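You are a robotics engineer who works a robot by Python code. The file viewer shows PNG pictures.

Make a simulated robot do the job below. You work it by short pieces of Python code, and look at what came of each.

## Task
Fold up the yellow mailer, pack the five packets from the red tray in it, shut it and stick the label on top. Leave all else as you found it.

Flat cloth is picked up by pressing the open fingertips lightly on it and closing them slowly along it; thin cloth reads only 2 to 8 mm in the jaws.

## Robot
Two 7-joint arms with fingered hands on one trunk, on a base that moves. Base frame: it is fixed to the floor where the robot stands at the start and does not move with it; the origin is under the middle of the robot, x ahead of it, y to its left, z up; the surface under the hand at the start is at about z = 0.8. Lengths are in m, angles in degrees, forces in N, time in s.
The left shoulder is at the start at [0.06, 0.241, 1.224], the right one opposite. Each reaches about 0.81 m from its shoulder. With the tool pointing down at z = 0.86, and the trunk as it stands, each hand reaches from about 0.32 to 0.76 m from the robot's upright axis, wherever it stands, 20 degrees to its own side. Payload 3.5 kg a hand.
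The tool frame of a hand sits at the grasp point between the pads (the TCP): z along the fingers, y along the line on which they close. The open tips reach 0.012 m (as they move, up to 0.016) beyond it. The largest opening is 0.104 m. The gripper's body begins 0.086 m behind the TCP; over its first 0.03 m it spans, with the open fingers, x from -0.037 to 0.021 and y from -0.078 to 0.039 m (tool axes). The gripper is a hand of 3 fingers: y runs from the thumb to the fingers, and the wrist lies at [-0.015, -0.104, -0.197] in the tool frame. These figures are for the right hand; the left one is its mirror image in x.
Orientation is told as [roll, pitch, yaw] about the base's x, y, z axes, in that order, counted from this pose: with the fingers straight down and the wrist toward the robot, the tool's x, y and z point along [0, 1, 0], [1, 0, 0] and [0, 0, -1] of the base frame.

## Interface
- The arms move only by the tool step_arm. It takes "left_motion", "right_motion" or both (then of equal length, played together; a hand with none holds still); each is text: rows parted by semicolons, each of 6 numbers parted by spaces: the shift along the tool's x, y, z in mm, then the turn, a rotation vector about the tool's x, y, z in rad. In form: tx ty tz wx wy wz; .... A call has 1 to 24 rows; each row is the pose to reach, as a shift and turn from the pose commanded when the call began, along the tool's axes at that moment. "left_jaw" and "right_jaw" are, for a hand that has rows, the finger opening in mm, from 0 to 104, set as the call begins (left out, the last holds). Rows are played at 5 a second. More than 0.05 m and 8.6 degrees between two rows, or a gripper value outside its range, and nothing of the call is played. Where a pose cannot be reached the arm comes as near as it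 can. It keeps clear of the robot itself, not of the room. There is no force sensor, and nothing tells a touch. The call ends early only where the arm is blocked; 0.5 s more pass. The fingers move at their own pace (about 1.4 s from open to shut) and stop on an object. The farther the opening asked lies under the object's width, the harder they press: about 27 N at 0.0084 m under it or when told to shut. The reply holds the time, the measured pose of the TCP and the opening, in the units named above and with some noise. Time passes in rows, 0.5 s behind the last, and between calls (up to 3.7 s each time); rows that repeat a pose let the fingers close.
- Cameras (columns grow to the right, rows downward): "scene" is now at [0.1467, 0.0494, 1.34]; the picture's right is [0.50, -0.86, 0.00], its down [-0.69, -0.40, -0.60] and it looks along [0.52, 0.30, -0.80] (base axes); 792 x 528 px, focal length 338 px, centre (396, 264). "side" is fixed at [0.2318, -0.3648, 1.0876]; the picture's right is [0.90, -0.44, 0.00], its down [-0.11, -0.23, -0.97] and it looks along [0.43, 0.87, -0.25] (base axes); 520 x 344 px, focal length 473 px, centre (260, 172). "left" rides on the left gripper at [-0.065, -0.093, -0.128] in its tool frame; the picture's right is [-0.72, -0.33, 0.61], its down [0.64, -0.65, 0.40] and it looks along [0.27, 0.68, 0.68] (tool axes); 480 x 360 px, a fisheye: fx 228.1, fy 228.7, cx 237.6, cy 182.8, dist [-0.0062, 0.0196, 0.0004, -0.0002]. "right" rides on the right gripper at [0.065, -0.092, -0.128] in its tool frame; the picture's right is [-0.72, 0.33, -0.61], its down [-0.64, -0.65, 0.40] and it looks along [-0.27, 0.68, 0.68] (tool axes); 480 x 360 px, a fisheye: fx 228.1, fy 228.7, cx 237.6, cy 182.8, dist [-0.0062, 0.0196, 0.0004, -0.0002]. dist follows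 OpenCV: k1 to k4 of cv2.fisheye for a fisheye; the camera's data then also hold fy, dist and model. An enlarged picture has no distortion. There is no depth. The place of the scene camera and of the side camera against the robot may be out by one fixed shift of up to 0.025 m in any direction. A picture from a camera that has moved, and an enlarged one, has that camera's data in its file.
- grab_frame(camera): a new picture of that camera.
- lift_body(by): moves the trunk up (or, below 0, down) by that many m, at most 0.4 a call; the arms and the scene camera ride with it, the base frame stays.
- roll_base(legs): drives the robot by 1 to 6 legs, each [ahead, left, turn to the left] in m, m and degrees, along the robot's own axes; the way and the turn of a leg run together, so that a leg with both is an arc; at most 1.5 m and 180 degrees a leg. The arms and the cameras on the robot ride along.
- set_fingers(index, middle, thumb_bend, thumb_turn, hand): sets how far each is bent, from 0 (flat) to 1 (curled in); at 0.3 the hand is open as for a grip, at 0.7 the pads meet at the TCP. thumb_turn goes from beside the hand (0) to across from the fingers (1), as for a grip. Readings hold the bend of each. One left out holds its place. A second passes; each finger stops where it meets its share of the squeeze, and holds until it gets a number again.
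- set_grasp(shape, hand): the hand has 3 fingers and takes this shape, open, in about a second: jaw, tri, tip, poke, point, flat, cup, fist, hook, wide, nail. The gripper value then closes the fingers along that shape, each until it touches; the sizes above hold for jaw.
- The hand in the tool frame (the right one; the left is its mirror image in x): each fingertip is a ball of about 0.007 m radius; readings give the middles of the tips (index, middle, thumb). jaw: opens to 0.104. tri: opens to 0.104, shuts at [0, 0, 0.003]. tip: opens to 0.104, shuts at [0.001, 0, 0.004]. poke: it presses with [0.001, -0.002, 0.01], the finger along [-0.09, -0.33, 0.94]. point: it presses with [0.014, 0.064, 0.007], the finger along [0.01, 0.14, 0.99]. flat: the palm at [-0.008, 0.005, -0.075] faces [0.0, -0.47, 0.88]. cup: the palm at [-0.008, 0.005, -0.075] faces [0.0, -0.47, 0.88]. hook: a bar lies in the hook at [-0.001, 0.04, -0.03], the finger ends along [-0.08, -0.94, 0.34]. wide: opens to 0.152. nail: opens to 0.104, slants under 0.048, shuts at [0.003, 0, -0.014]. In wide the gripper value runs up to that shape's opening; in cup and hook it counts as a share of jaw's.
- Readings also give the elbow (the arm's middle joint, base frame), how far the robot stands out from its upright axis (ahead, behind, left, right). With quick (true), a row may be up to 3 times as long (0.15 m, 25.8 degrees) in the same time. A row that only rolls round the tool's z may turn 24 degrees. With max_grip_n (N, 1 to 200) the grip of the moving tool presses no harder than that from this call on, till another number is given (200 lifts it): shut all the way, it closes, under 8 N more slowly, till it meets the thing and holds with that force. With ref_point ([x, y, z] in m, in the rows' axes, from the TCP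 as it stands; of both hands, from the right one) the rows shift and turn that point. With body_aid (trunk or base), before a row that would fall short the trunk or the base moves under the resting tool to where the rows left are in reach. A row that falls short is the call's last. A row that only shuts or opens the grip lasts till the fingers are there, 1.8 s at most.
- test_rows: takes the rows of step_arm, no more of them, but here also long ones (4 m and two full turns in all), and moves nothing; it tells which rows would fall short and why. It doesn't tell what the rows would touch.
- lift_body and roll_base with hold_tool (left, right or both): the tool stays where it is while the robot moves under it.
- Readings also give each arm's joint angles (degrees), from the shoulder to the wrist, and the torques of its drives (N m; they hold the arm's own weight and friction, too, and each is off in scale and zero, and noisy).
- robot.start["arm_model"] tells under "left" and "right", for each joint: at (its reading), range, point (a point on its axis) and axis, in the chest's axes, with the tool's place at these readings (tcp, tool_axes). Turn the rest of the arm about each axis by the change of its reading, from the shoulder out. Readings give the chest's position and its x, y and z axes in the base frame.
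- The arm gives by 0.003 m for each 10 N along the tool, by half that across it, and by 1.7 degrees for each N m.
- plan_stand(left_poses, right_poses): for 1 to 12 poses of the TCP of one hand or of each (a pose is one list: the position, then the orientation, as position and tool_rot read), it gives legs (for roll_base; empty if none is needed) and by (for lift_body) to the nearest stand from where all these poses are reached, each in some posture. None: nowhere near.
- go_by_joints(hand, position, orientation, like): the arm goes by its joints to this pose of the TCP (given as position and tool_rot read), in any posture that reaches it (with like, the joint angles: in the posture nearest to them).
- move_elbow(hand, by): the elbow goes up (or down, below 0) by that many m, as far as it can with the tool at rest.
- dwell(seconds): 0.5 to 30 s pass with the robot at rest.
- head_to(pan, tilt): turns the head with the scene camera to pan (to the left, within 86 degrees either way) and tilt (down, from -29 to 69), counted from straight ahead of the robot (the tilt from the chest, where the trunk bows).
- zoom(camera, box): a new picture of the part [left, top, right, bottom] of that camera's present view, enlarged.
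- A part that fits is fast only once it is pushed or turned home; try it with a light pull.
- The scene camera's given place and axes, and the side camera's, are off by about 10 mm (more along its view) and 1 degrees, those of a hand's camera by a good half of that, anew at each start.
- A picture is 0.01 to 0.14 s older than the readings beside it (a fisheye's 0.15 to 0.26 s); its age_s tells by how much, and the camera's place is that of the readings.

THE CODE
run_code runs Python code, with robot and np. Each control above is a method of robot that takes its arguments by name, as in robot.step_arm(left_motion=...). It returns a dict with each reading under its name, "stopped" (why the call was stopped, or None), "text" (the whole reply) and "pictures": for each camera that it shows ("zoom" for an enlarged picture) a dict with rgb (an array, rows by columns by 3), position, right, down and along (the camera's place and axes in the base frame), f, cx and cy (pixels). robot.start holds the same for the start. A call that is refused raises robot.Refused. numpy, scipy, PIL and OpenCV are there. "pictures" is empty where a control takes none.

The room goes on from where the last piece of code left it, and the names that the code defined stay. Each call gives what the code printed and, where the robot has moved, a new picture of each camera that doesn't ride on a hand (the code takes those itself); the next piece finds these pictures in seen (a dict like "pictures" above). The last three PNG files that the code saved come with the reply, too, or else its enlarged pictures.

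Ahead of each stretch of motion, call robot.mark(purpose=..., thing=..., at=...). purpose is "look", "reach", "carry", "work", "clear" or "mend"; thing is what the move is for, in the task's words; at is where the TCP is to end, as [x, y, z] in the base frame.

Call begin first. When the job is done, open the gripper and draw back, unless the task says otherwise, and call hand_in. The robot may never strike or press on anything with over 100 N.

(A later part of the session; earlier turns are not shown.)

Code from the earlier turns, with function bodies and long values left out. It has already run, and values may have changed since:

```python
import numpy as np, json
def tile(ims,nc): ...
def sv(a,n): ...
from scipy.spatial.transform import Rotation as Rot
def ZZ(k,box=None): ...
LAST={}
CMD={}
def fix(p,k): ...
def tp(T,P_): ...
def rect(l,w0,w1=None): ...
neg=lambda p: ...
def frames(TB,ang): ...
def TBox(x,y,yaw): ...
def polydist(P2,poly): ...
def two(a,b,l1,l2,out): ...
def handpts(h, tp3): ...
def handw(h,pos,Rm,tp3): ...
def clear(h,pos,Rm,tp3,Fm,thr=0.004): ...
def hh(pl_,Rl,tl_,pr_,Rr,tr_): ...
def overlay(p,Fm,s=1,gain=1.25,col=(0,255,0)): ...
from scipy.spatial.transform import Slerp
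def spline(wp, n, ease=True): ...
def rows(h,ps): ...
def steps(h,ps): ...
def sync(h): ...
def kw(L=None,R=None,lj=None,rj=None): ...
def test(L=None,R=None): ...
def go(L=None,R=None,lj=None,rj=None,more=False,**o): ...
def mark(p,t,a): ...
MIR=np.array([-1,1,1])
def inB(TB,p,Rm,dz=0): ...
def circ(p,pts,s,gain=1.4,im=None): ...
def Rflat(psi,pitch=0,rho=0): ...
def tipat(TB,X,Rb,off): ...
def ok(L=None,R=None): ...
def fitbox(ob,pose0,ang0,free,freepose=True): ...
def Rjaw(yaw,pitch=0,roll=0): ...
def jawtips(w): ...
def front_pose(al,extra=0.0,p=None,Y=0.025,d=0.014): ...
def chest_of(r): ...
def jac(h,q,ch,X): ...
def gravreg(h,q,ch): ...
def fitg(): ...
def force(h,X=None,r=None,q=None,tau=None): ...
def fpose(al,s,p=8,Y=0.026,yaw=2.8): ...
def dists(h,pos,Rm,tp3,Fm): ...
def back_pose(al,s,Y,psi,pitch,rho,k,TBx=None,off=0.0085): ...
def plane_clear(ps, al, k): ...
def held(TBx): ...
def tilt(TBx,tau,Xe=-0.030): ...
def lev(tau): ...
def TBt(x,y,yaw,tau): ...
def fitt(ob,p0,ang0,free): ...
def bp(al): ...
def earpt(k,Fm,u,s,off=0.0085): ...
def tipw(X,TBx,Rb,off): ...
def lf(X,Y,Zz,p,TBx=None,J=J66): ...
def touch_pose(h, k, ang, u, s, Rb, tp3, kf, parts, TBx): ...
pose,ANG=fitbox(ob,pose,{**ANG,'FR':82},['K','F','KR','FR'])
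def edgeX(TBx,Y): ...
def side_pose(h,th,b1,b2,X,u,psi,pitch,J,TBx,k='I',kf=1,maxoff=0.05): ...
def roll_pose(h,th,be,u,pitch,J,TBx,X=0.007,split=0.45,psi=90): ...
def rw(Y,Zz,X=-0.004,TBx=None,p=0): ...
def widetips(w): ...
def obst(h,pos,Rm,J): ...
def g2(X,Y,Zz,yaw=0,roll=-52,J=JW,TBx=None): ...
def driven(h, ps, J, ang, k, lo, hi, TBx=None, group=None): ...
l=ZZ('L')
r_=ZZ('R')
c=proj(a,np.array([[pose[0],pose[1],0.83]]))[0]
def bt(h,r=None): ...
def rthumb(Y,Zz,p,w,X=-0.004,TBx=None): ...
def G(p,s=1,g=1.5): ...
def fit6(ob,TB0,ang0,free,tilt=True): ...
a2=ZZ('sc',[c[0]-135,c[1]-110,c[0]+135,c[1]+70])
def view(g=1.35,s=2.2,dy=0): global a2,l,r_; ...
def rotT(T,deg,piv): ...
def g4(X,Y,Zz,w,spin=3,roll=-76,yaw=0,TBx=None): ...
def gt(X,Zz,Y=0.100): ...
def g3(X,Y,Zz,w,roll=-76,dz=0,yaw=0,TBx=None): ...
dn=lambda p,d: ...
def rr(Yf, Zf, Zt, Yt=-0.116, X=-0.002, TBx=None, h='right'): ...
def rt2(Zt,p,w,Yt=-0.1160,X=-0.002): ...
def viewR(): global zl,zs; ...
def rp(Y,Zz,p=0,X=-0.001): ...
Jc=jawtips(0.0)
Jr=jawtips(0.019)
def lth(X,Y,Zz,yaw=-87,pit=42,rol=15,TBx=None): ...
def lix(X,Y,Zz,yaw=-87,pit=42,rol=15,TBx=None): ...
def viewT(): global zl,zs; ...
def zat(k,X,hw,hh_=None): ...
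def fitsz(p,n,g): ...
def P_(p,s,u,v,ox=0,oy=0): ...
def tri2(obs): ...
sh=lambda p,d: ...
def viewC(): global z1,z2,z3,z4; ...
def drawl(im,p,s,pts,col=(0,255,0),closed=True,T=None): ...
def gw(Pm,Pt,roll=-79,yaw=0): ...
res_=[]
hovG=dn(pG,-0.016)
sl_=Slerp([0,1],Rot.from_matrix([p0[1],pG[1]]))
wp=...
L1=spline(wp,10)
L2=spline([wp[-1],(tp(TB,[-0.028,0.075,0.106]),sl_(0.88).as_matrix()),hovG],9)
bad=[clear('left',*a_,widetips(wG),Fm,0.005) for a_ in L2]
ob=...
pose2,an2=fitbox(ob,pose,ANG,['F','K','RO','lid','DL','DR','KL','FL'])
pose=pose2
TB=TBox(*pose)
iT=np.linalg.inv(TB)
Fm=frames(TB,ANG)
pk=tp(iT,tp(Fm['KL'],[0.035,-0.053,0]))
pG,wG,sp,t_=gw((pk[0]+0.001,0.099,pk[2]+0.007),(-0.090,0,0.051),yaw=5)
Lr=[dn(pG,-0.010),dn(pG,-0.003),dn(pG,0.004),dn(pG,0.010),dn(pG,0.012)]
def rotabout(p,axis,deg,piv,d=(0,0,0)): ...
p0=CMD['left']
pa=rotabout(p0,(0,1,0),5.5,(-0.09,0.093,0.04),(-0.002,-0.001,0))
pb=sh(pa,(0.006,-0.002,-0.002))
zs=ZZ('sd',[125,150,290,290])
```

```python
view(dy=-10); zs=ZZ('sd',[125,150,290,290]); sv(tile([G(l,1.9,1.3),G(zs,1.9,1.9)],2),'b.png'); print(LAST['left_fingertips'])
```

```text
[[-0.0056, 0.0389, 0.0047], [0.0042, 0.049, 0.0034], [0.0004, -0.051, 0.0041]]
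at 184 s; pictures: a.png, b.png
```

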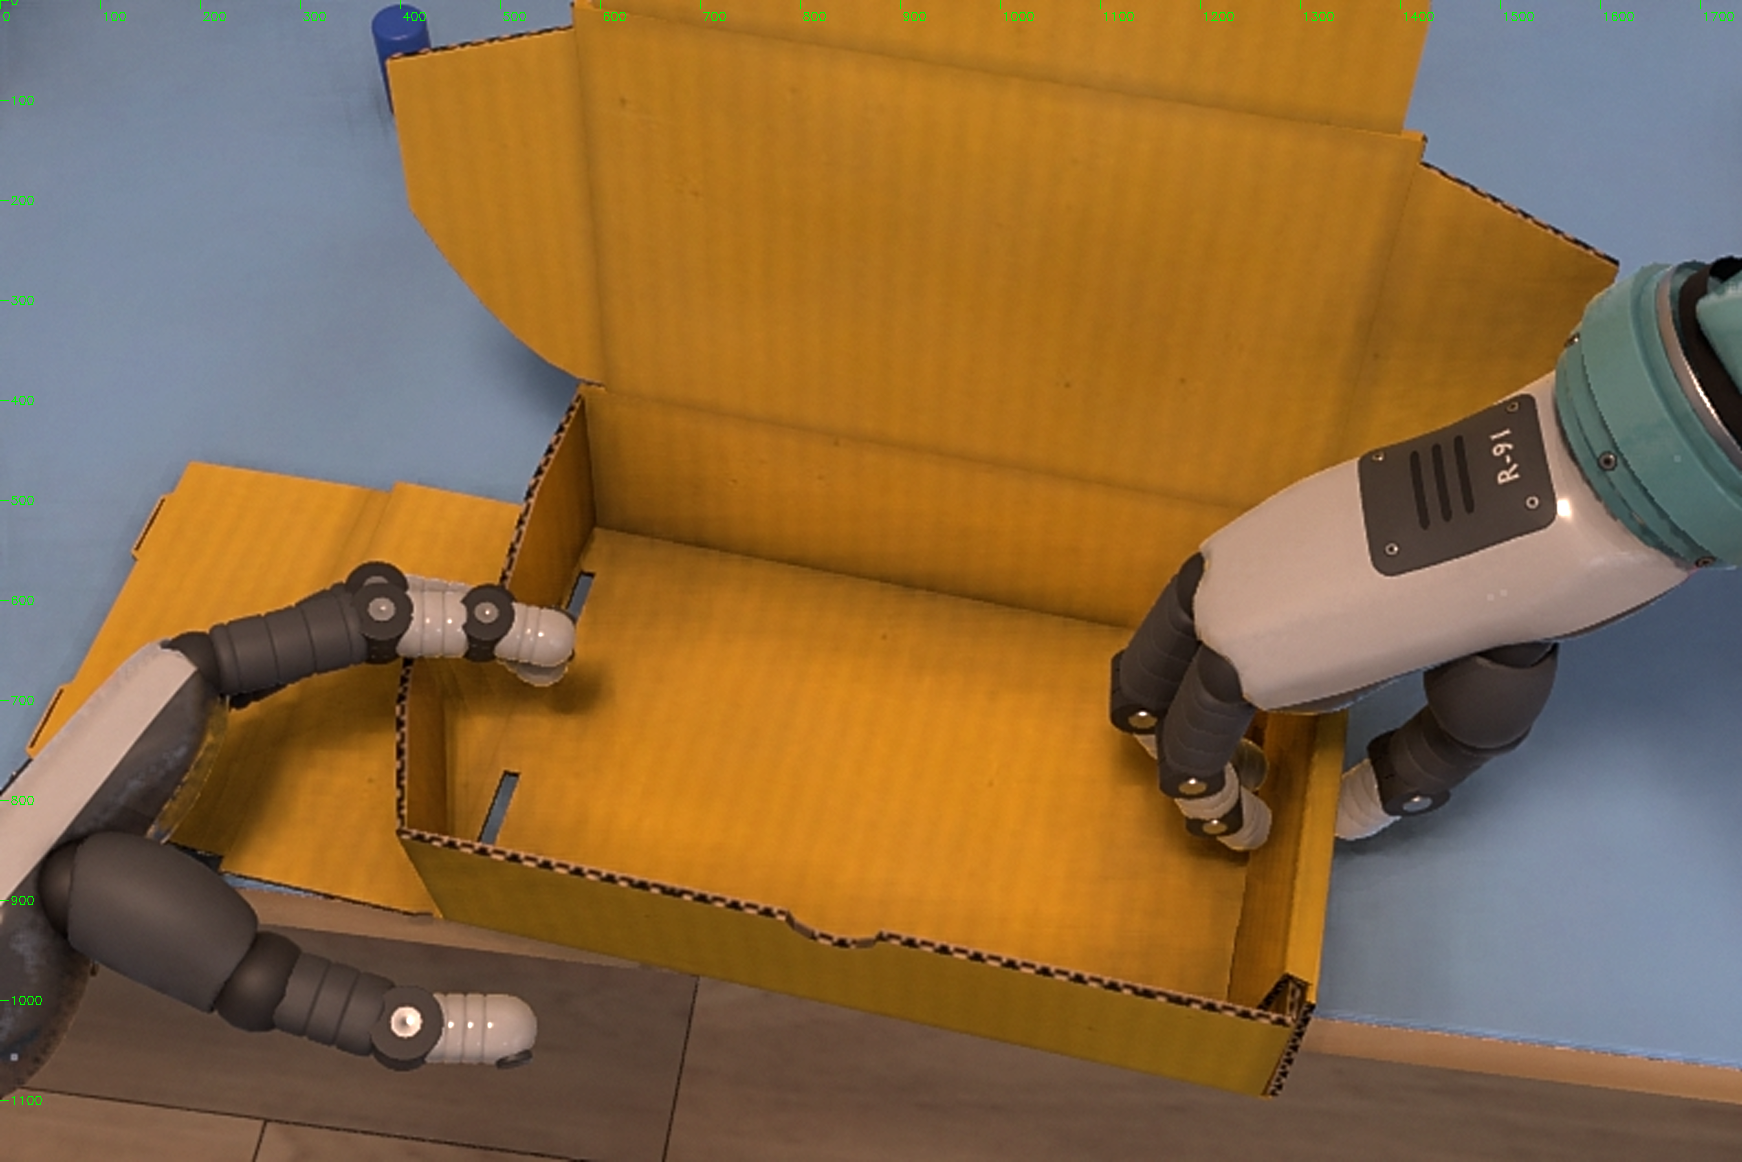

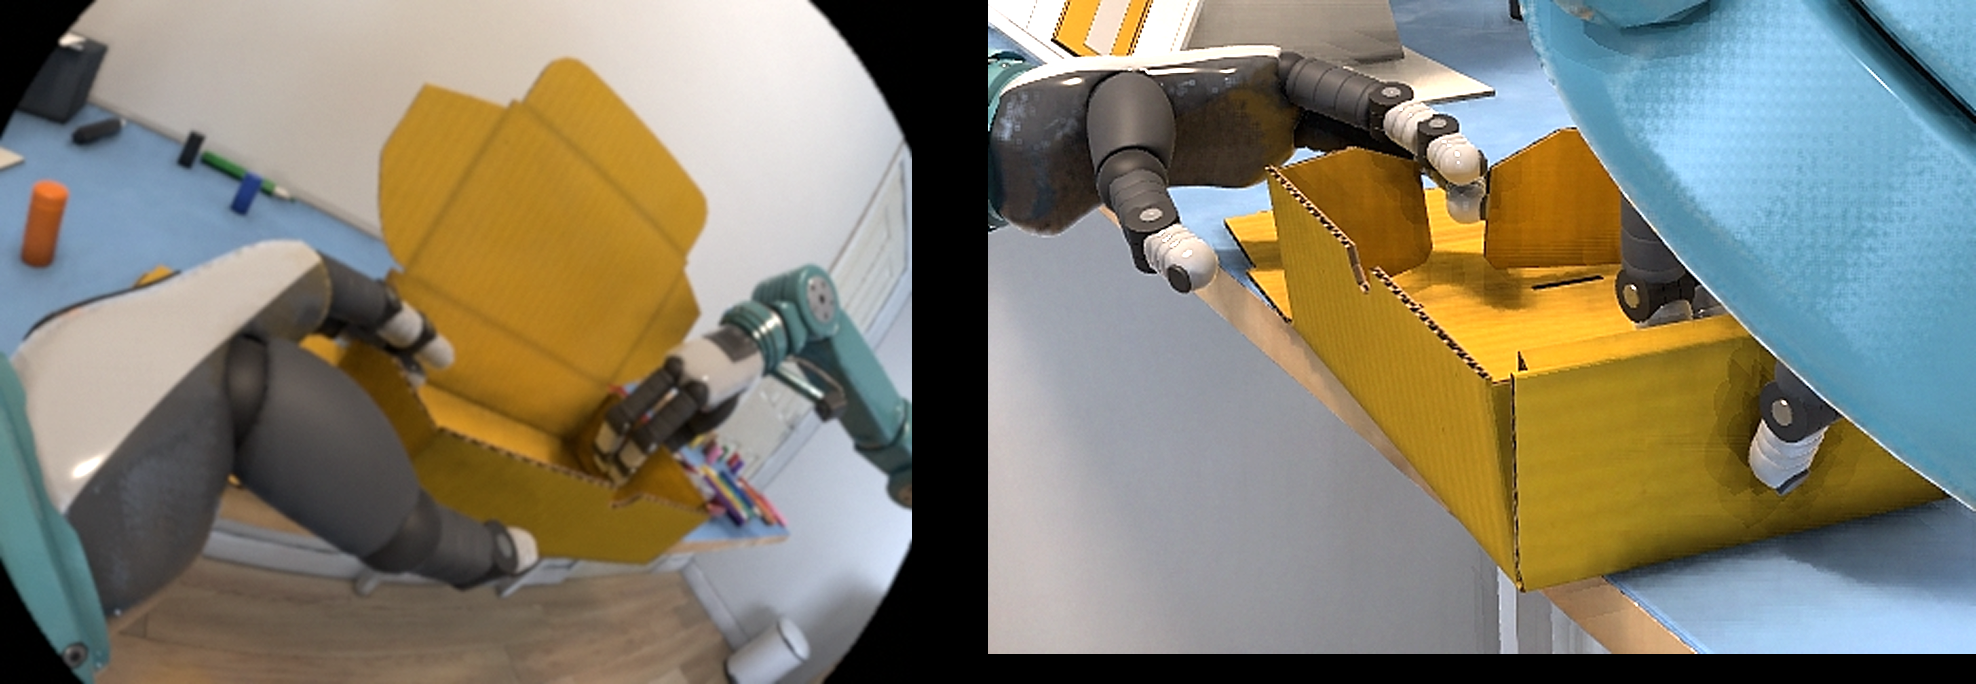

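```python
ob=[(a2,2.2,1294,1021,'F',(0.057,0.1045)),(a2,2.2,401,834,'F',(0.057,-0.1045)),(a2,2.2,1313,1003,'RO',(0.057,-0.065)),(a2,2.2,1272,1095,'RO',(0,-0.065)),
    (a2,2.2,1424,137,'lid',(0.124,-0.0965)),(a2,2.2,390,60,'DL',(0.0485,-0.1)),(a2,2.2,1617,265,'DR',(0.0485,0.1)),(a2,2.2,583,390,'K',(0.0575,0.1045)),
    (a2,2.2,395,482,'LO',(0.057,-0.065)),(a2,2.2,588,573,'base',(0.0455,0.101)),(a2,2.2,512,772,'base',(-0.0215,0.101)),(a2,2.2,222,871,'LO',(0.057,0.065)),(a2,2.2,191,462,'LI',(0.0545,-0.058)),
    (zs,1.9,1562-988,128,'KL',(0.035,-0.053)),(zs,1.9,1488-988,168,'KL',(0.0595,-0.04)),(zs,1.9,1350-988,148,'FL',(0.035,0.053)),(zs,1.9,1269-988,168,'F',(0.057,-0.1045)),(zs,1.9,1491-988,380,'F',(0.057,0.1045)),(zs,1.9,1518-988,377,'RO',(0.057,-0.065)),(zs,1.9,1522-988,588,'RO',(0,-0.065))]
pose2,an2=fitbox(ob,pose,ANG,['F','K','RO','lid','DL','DR','KL','FL'])
pose=pose2; TB=TBox(*pose); iT=np.linalg.inv(TB); ANG.update({k:float(an2[k]) for k in ['F','K','RO','lid','DL','DR','KL','FL']})
Fm=frames(TB,ANG); pk=tp(iT,tp(Fm['KL'],[0.035,-0.053,0])); print('KL peak',pk,bt('right'),edgeX(TB,-0.104),edgeX(TB,0.104))
print('L cmd tips',np.round(tp(iT,CMD['left'][0]+(widetips(0.082)*MIR)@CMD['left'][1].T)*1000,1))
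print(clear('right',*CMD['right'],Jr,frames(TB,{**ANG,'K':91}),0.008))
```

```text
pose [0.458 0.228 0.772] {'F': 81.4, 'FR': 98.0, 'FL': 66.1, 'K': 84.1, 'lid': -1.0, 'DR': 3.1, 'KR': 98.0, 'KL': 82.0, 'RO': 88.4, 'RS': 50.0, 'RI': 118.0, 'DL': -0.1, 'LO': 0.0} res [0.6 0.2 0.7 1.6 1.  0.1 0.4 1.2 1.4 0.6 0.9 0.9 1.  1.1 1.  0.2 0.9 1.2
 1.7 0.6]
KL peak [0.03447222 0.10937106 0.05778198] [[  -5.4  -91.3   26.8]
 [   8.6  -87.9   26.8]
 [   3.8 -117.    27.6]] -0.04240070525384661 -0.06253140646933163
L cmd tips [[  -9.4   91.5   54.2]
 [  -7.3   94.4   37.5]
 [-103.6   72.1   38.6]]
['FR/index:-0', 'KR/index:6', 'KR/middle:3', 'DR/wrist:2', 'RO/thumb:3', 'RI/index:-2', 'RI/middle:1']
at 184 s; pictures: none, as the robot has not moved
```

```python
pG,wG,sp,t_=gw((0.046,0.100,0.063),(-0.085,0,0.048),yaw=5); print(wG,sp,t_,clear('left',*pG,widetips(wG),Fm,0.008),obst('left',*pG,widetips(wG)))
pE,wE,sp,t_=gw((0.039,0.097,0.059),(-0.0735,0,0.046),yaw=5); print(wE,sp,t_,clear('left',*pE,widetips(wE),frames(TB,{**ANG,'K':91,'F':90,'KL':88}),0.008))
p0=CMD['left']; m1=(p0[0]+[0,0,0.024],Slerp([0,1],Rot.from_matrix([p0[1],pG[1]]))(0.2).as_matrix())
hv=(pG[0]+TB[:3,:3]@[-0.012,0,0.022],pG[1])
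Lr=[p0]+spline([p0,m1,hv],6); Rr_=spline([CMD['right'],rp(-0.1025,0.0305,X=0.003)],3); Rr_+=[Rr_[-1]]*(len(Lr)-3)
for a_ in Lr: print(np.round(tp(iT,a_[0])*1000),clear('left',*a_,widetips(0.082),Fm,0.005))
if ok(Lr,Rr_):
    mark('mend','yellow mailer: set the front and back walls upright again',hv[0])
    go(L=Lr,R=Rr_); print(bt('left'),bt('right'))
    view(dy=-10); zs=ZZ('sd',[125,150,290,290]); sv(tile([G(l,1.9,1.3),G(zs,1.9,1.9)],2),'b.png')
```

```text
0.11550000000000005 11.5 [-0.0851  0.093   0.0481] ['F/thumb:0', 'FL/thumb:0', 'KL/middle:-2'] {'orange cap': 74, 'blue cap': 174, 'card': 72}
0.09650000000000003 12.5 [-0.0733  0.0913  0.0459] ['F/thumb:-2', 'FL/thumb:-2', 'KL/middle:-3']
[-56.  86.  44.] ['FL/index1:4', 'FL/index:3', 'FL/middle1:3', 'FL/middle:-2']
[-56.  86.  52.] ['FL/middle1:4', 'FL/middle:-1']
[-56.  86.  63.] []
[-55.  86.  73.] []
[-47.  90.  80.] []
[-38.  94.  83.] []
[-33.  97.  83.] []
t 185.4 stopped: None
left: p[0.4241, 0.3217, 0.8835] r[-78.9, -11.2, 3.2] w0.0835 b[0.38, 0.38, 0.38, 0.99] q[47.9, 53.6, -91.7, 90.8, 39.3, 37.2, 86.5] dev mm [-0.1 -2.4 -0.1] deg [-0.1  0.1 -0.4]
right: p[0.4624, 0.1241, 0.8302] r[0.0, 0.0, 90.7] w0.0172 b[0.65, 0.65, 0.64, 1.0] q[43.3, 36.3, -56.5, 101.7, 68.7, -61.6, -32.6] dev mm [-0.  -1.5 -0.8] deg [ 0.   0.  -0.1]
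[[ 13.7  90.3  97.5]
 [ 16.   93.6  81.5]
 [-80.1  89.1  73.2]] [[  -1.3  -90.1   27.2]
 [  13.   -89.3   27.1]
 [   4.  -117.1   27.4]]
at 185 s; pictures: scene, side, a.png, b.png
```

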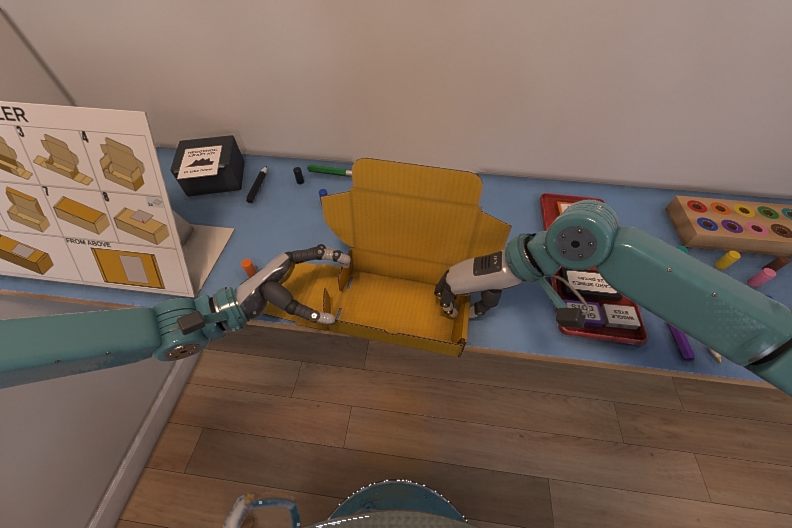

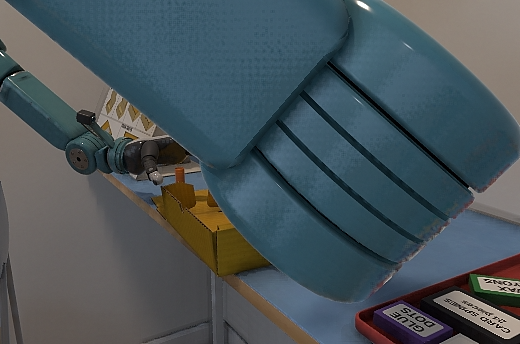

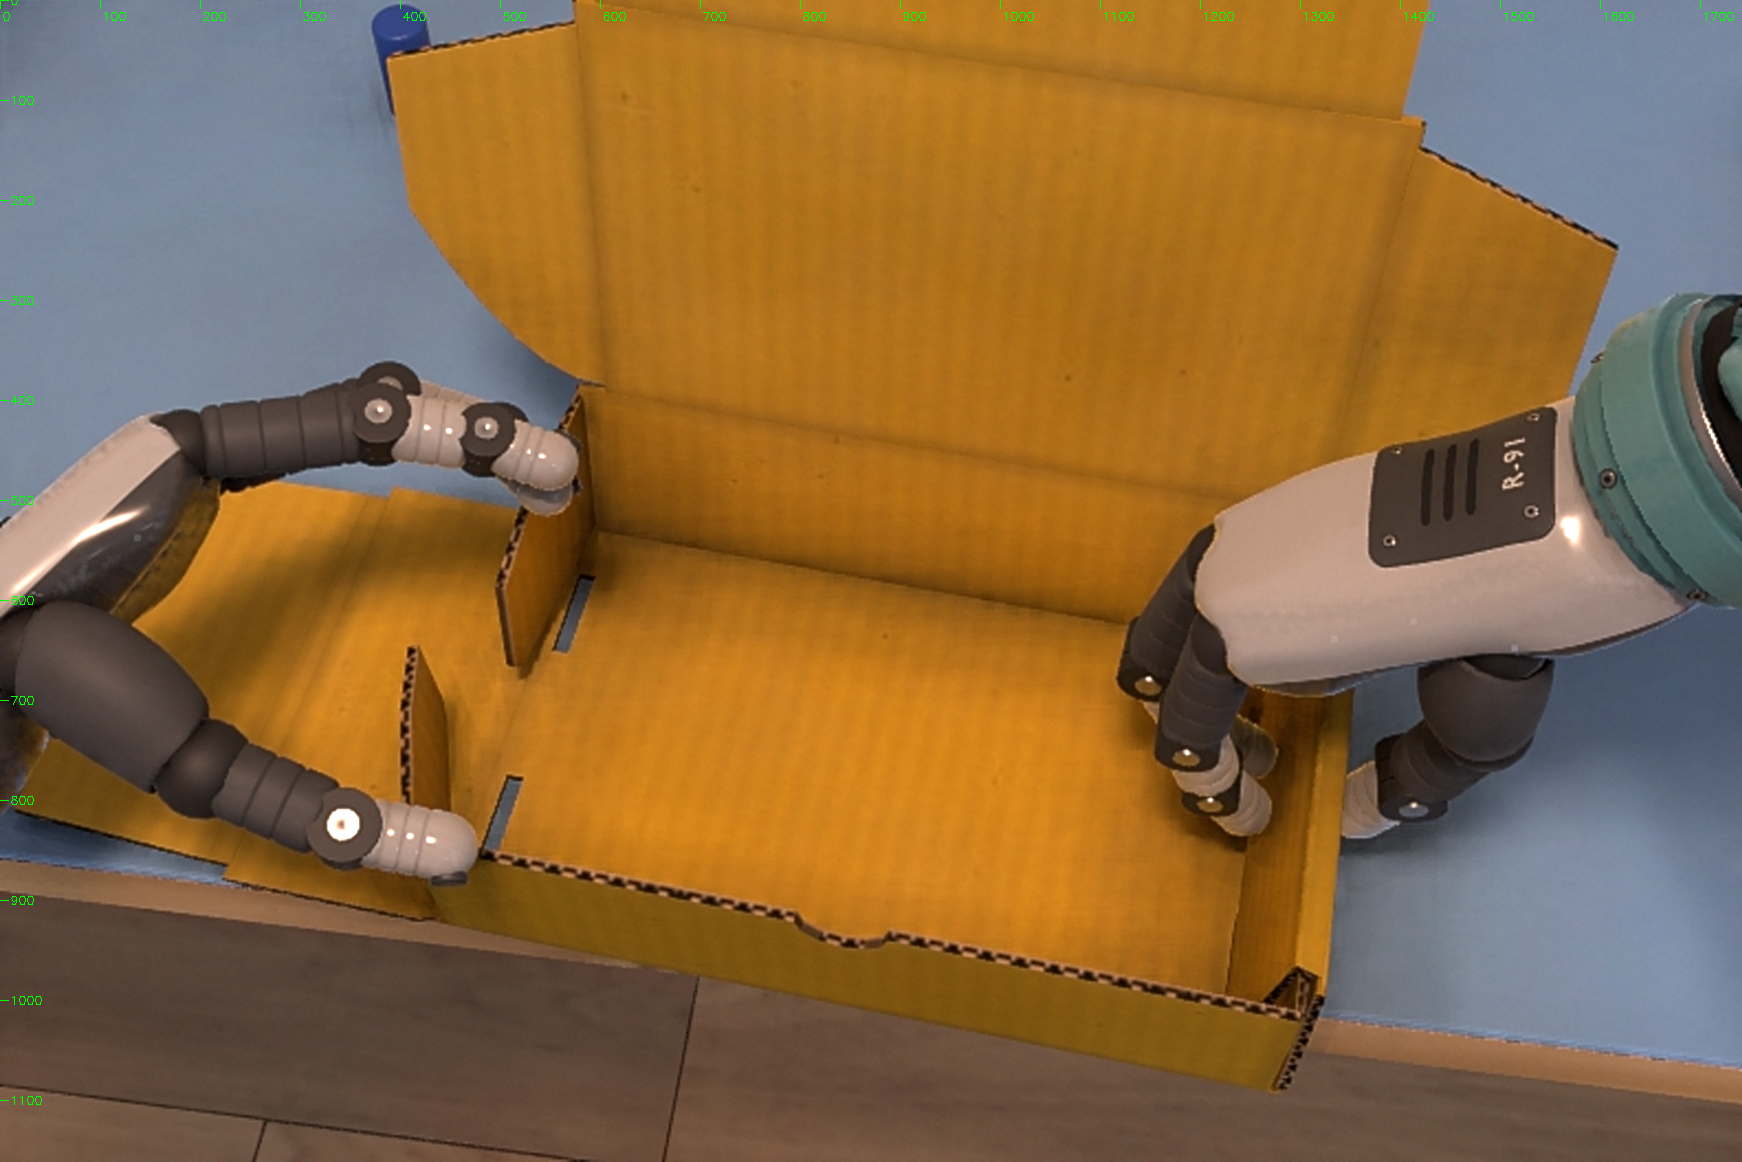

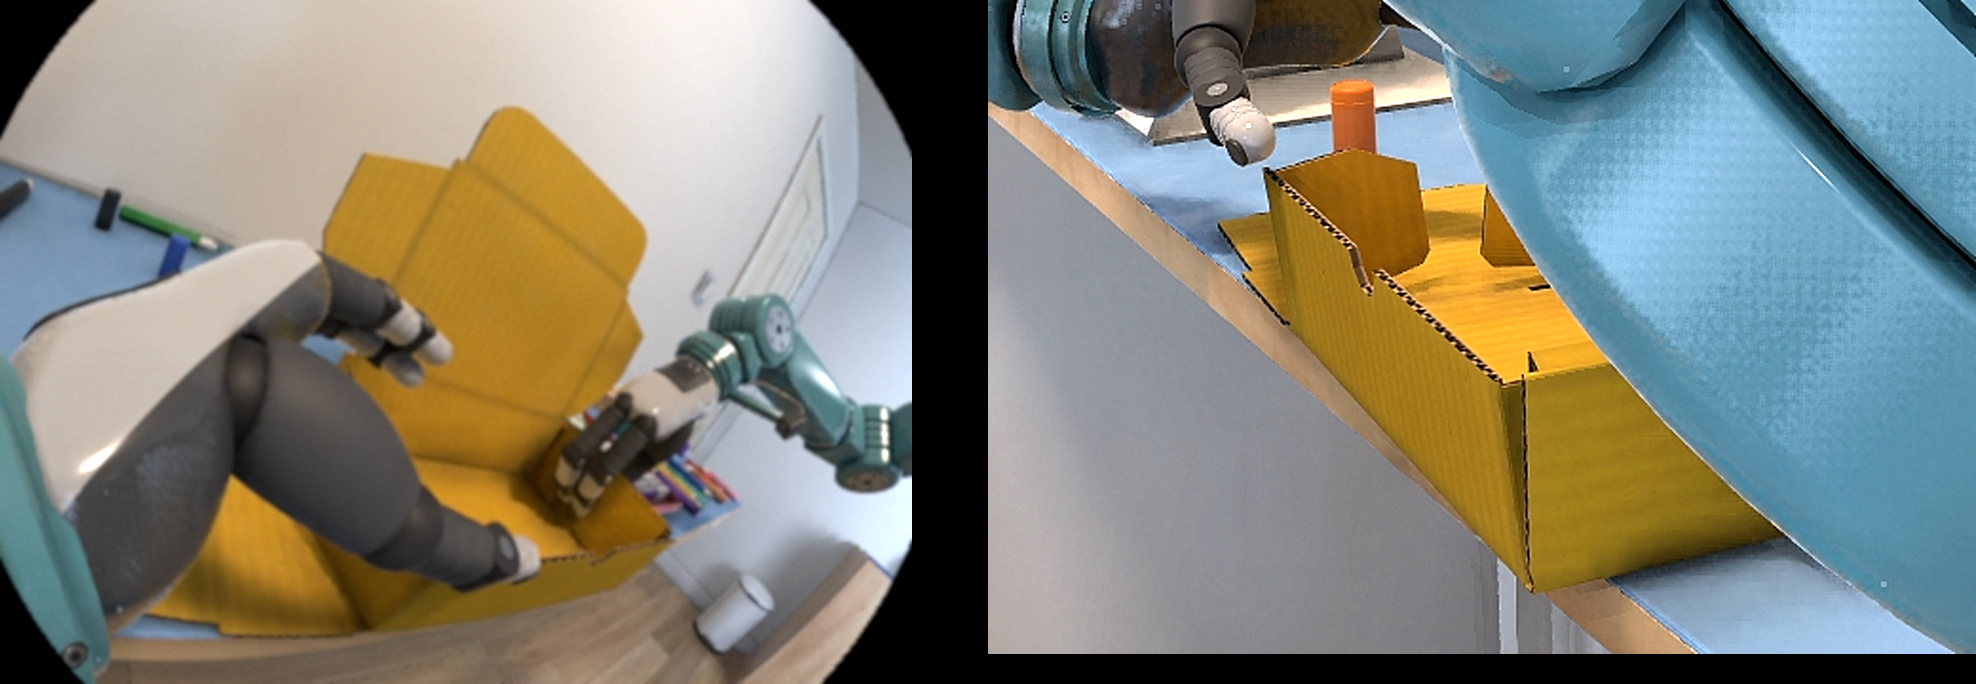

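```python
ob=[(a2,2.2,1303,1015,'F',(0.057,0.1045)),(a2,2.2,1323,996,'RO',(0.057,-0.065)),(a2,2.2,1280,1090,'RO',(0,-0.065)),
    (a2,2.2,1424,122,'lid',(0.124,-0.0965)),(a2,2.2,390,58,'DL',(0.0485,-0.1)),(a2,2.2,1616,247,'DR',(0.0485,0.1)),(a2,2.2,583,390,'K',(0.0575,0.1045)),
    (a2,2.2,392,488,'LO',(0.057,-0.065)),(a2,2.2,588,576,'base',(0.0455,0.101)),(a2,2.2,561,651,'base',(0.0215,0.101)),(a2,2.2,515,776,'base',(-0.0215,0.101)),(a2,2.2,224,878,'LO',(0.057,0.065)),
    (a2,2.2,501,587,'KL',(0.0595,-0.04)),(a2,2.2,413,648,'FL',(0.0595,0.04)),(zs,1.9,1266-988,170,'F',(0.057,-0.1045)),(zs,1.9,1502-988,382,'F',(0.057,0.1045))]
pose2,an2=fitbox(ob,pose,ANG,['F','K','RO','lid','DL','DR','KL','FL'])
pose=pose2; TB=TBox(*pose); iT=np.linalg.inv(TB); ANG.update({k:float(an2[k]) for k in ['F','K','RO','lid','DL','DR','KL','FL']}); Fm=frames(TB,ANG)
pG,wG,sp,t_=gw((0.048,0.1025,0.063),(-0.088,0,0.050),yaw=5); print(wG,sp,t_,clear('left',*pG,widetips(wG),Fm,0.008))
pa=rotabout(dn(pG,0.004),(0,1,0),6.0,(-0.088,0.093,0.046))
print(np.round(tp(iT,pa[0]+(widetips(wG)*MIR)@pa[1].T)*1000,1))
Lr=spline([CMD['left'],dn(pG,-0.018)],2)+[dn(pG,-0.010),dn(pG,-0.001)]+spline([dn(pG,-0.001),pa],3)
for a_ in Lr: print(np.round(tp(iT,a_[0])*1000),clear('left',*a_,widetips(wG),Fm,0.004))
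if ok(Lr):
    go(L=Lr,lj=round(wG*1000)); print(bt('left'),force('left'))
    view(dy=-10); sv(tile([G(l,1.9,1.3),G(r_,1.9,1.3)],2),'b.png')
```

```text
pose [0.4583 0.227  1.6352] {'F': 81.4, 'FR': 98.0, 'FL': 68.9, 'K': 83.0, 'lid': -1.0, 'DR': 2.5, 'KR': 98.0, 'KL': 84.5, 'RO': 87.7, 'RS': 50.0, 'RI': 118.0, 'DL': 0.1, 'LO': 0.0} res [0.4 0.1 1.3 1.1 0.1 0.5 1.3 1.5 0.8 1.  1.2 1.4 0.3 0.2 1.1 1. ]
0.12000000000000005 10.5 [-0.0878  0.0948  0.0495] ['F/thumb:3', 'FL/thumb:3', 'KL/middle:-2']
[[ 46.5 100.   61.4]
 [ 48.6 102.5  44.7]
 [-87.8  94.8  45.5]]
[-26.  98.  81.] []
[-21.  97.  80.] []
[-21.  97.  72.] []
[-21.  97.  63.] ['F/thumb:3', 'FL/thumb:3', 'KL/middle:-1']
[-20.  97.  59.] ['F/thumb:3', 'FL/thumb:3', 'KL/middle:-6']
[-20.  97.  54.] ['F/thumb:3', 'FL/thumb:3', 'KL/index:1', 'KL/middle:-6']
[-20.  97.  50.] ['F/thumb:3', 'FL/thumb:3', 'KL/index:-3', 'KL/middle:-6']
t 187.3 stopped: None
left: p[0.4376, 0.3219, 0.8569] r[-78.9, -6.6, 4.1] w0.1159 b[0.25, 0.26, 0.06, 0.98] q[48.3, 49.8, -93.4, 84.7, 39.1, 36.9, 91.1] dev mm [ 1.9 -1.8  5.9] deg [-0.2 -2.3 -0.5]
right: p[0.4618, 0.1227, 0.83] r[-0.1, -0.1, 90.7] w0.0187 b[0.65, 0.64, 0.63, 1.0] q[43.2, 36.3, -56.5, 101.6, 68.7, -61.6, -32.7] dev mm [-0.6 -2.9 -1. ] deg [ 0.1 -0.1 -0.1]
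[[ 45.6  96.3  70.6]
 [ 48.9 100.2  60.3]
 [-85.6  95.3  48.8]] [-3.1  0.9 12.1]
at 187 s; pictures: scene, side, a.png, b.png
```

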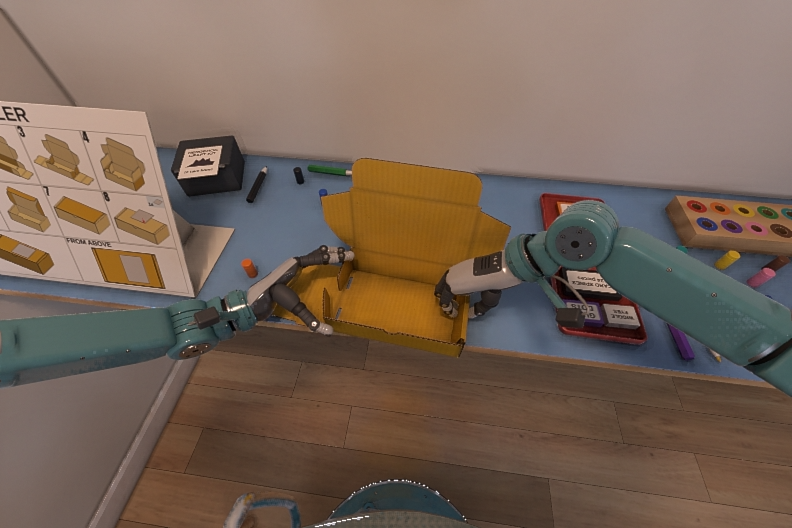

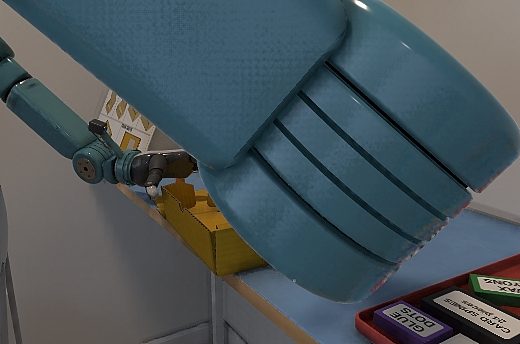

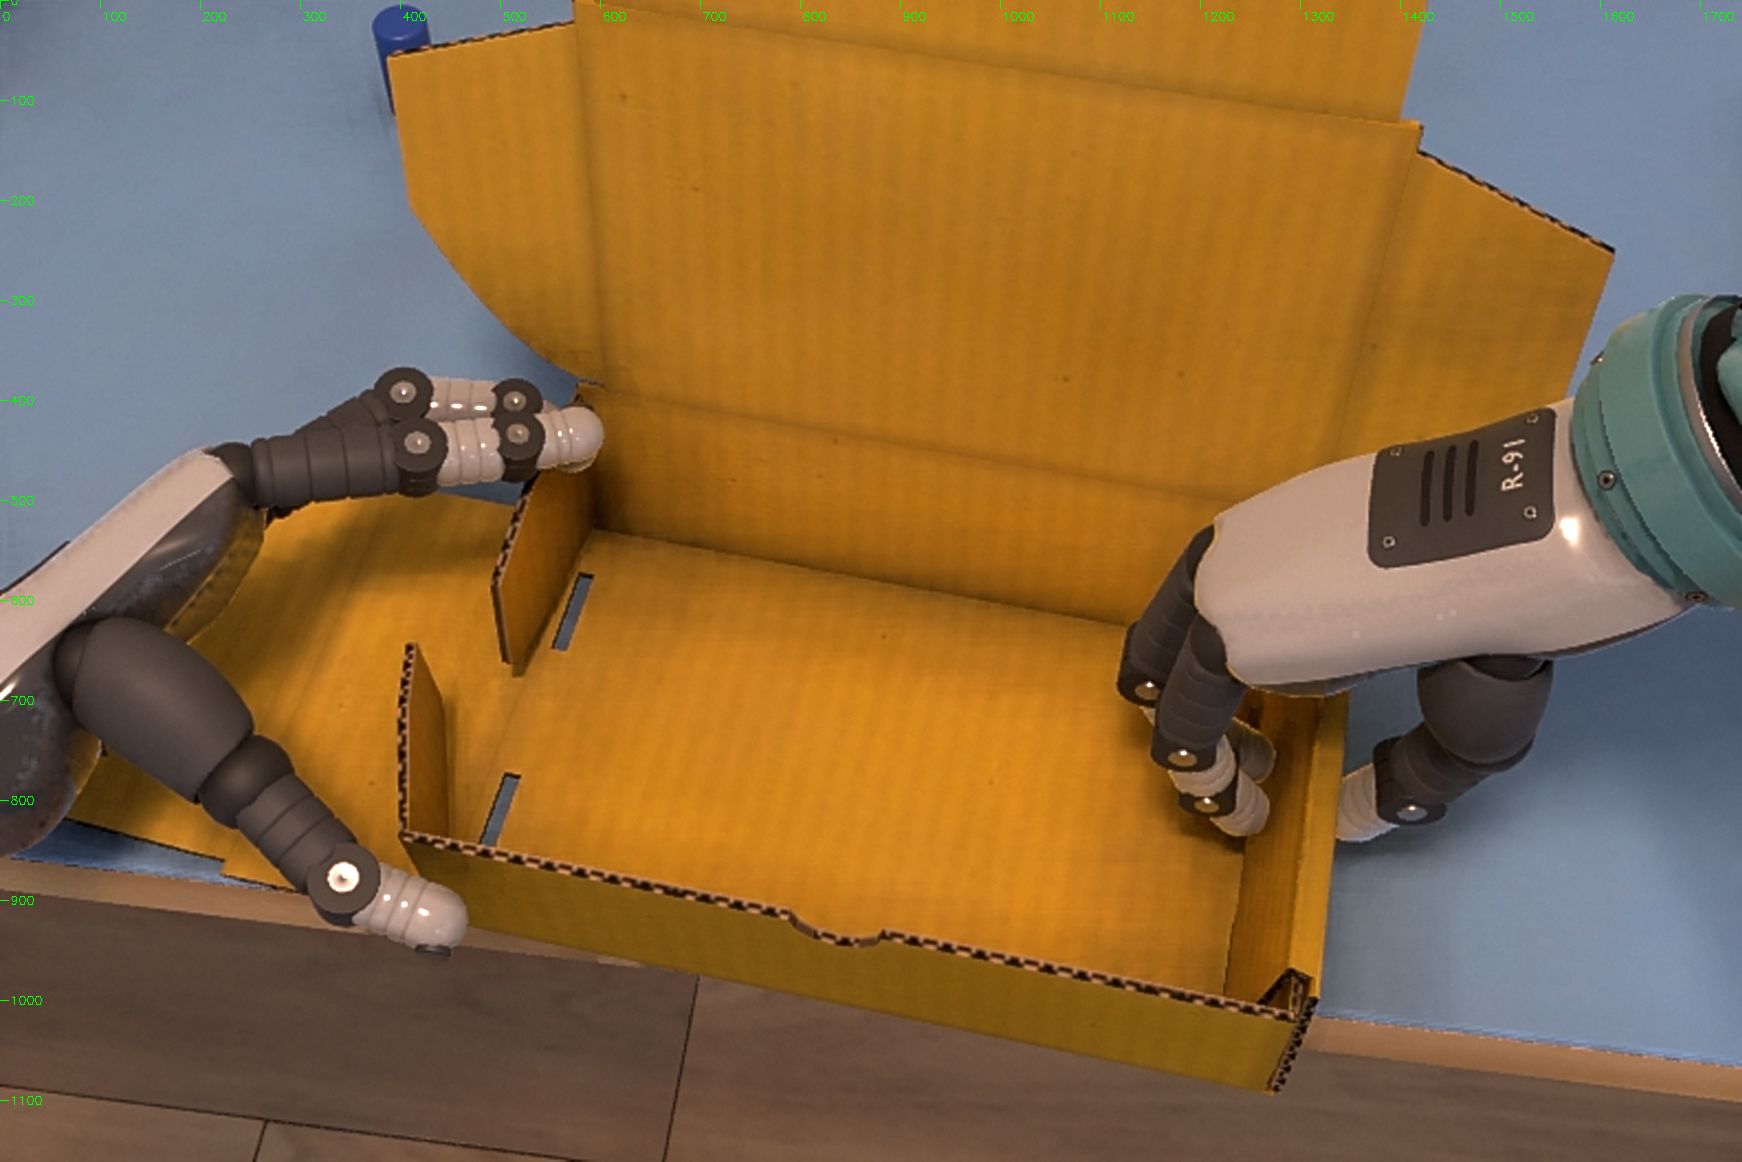

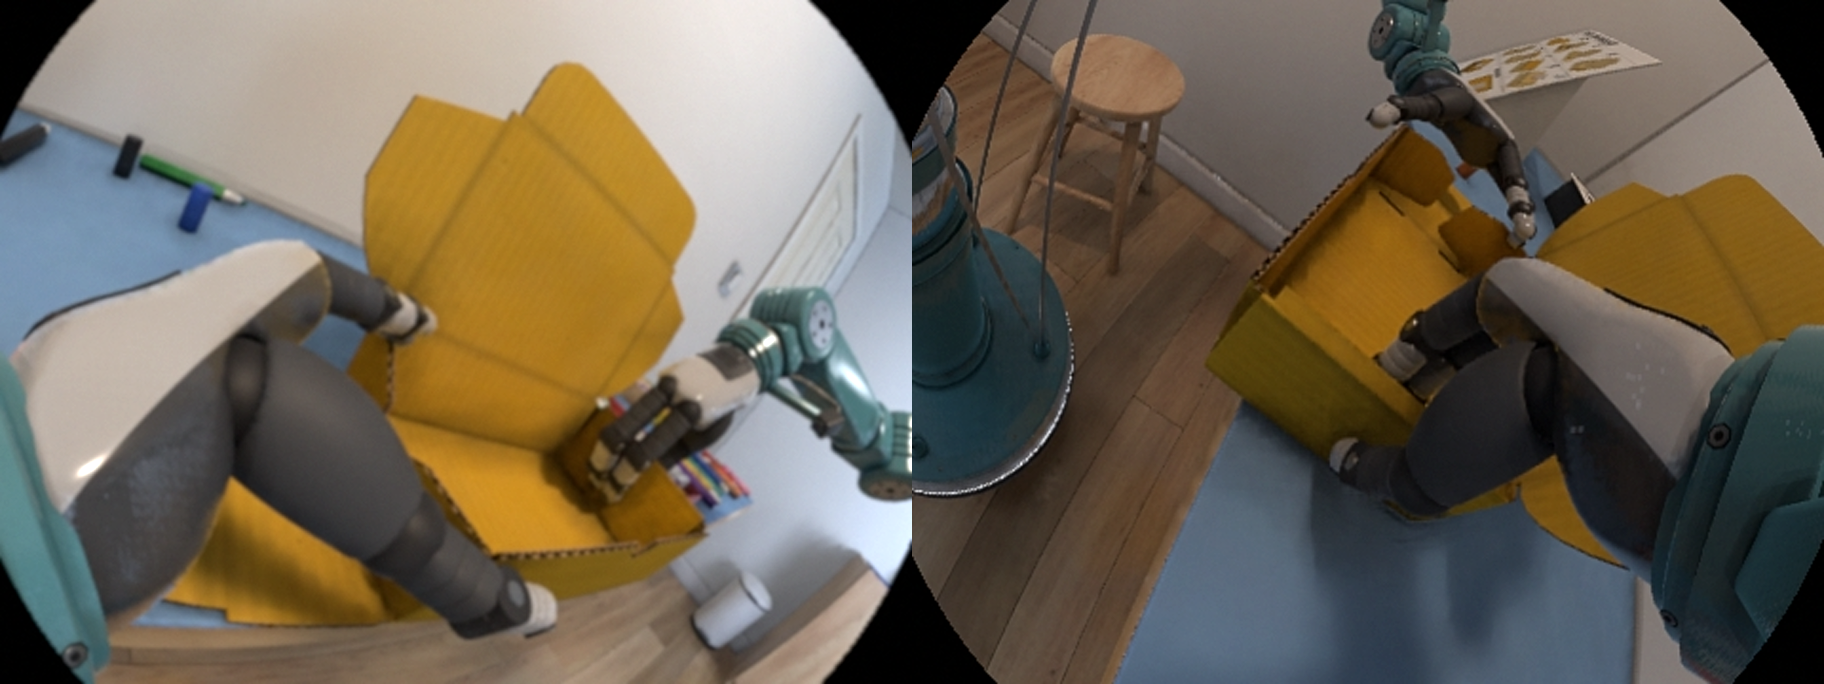

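```python
p0=CMD['left']
go(L=[sh(p0,(0.001,0,-0.003))],lj=96); print(bt('left'),force('left'))
aA=ZZ('sc',[c[0]-135,c[1]-120,c[0]+135,c[1]+60])
mark('work','yellow mailer: press the right inner wall out against the ears',rp(-0.1035,0.0305,X=0.003)[0])
go(R=[rp(-0.1032,0.0305,X=0.003)]*2,rj=0); print(bt('left'),bt('right'),force('left'),force('right'))
view(dy=-10); sv(G(aA,1.5,1.35),'b.png')
```

```text
t 188.0 stopped: None
left: p[0.4357, 0.3221, 0.8548] r[-79.1, -7.0, 4.2] w0.1087 b[0.37, 0.29, 0.37, 0.97] q[48.0, 49.4, -93.4, 84.0, 38.9, 37.5, 91.0] dev mm [-1.  -1.7  6.8] deg [-0.4 -2.7 -0.4]
right: p[0.4615, 0.1227, 0.8302] r[-0.1, -0.1, 90.7] w0.0172 b[0.65, 0.64, 0.64, 1.0] q[43.2, 36.3, -56.5, 101.6, 68.7, -61.6, -32.7] dev mm [-0.9 -2.9 -0.8] deg [ 0.1 -0.1 -0.1]
[[ 26.   91.4  64.5]
 [ 39.7  98.1  57.3]
 [-73.6  91.6  48.4]] [-5.5  0.9 14.2]
t 189.0 stopped: None
left: p[0.4366, 0.3229, 0.8484] r[-78.7, -4.5, 4.5] w0.0952 b[0.33, 0.31, 0.34, 0.98] q[48.1, 49.5, -93.9, 84.1, 39.3, 36.1, 92.1] dev mm [-0.1 -0.9  0.4] deg [-0.2 -0.2 -0.1]
right: p[0.4631, 0.1219, 0.8287] r[-0.1, -0.2, 91.6] w0.0105 b[0.68, 0.7, 0.67, 1.0] q[43.4, 36.4, -56.4, 101.2, 69.7, -61.7, -34.2] dev mm [-1.1 -2.  -2.3] deg [ 0.2 -0.1 -0. ]
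[[ 35.   94.2  57.2]
 [ 39.8  97.6  41.1]
 [-73.6  91.1  43.1]] [[-1.000e-01 -9.410e+01  2.510e+01]
 [ 1.200e+01 -9.650e+01  2.550e+01]
 [ 1.100e+00 -1.132e+02  2.770e+01]] [-0.5  0.5  0.6] [ 0.2  0.  -0. ]
at 189 s; pictures: scene, side, a.png, b.png
```

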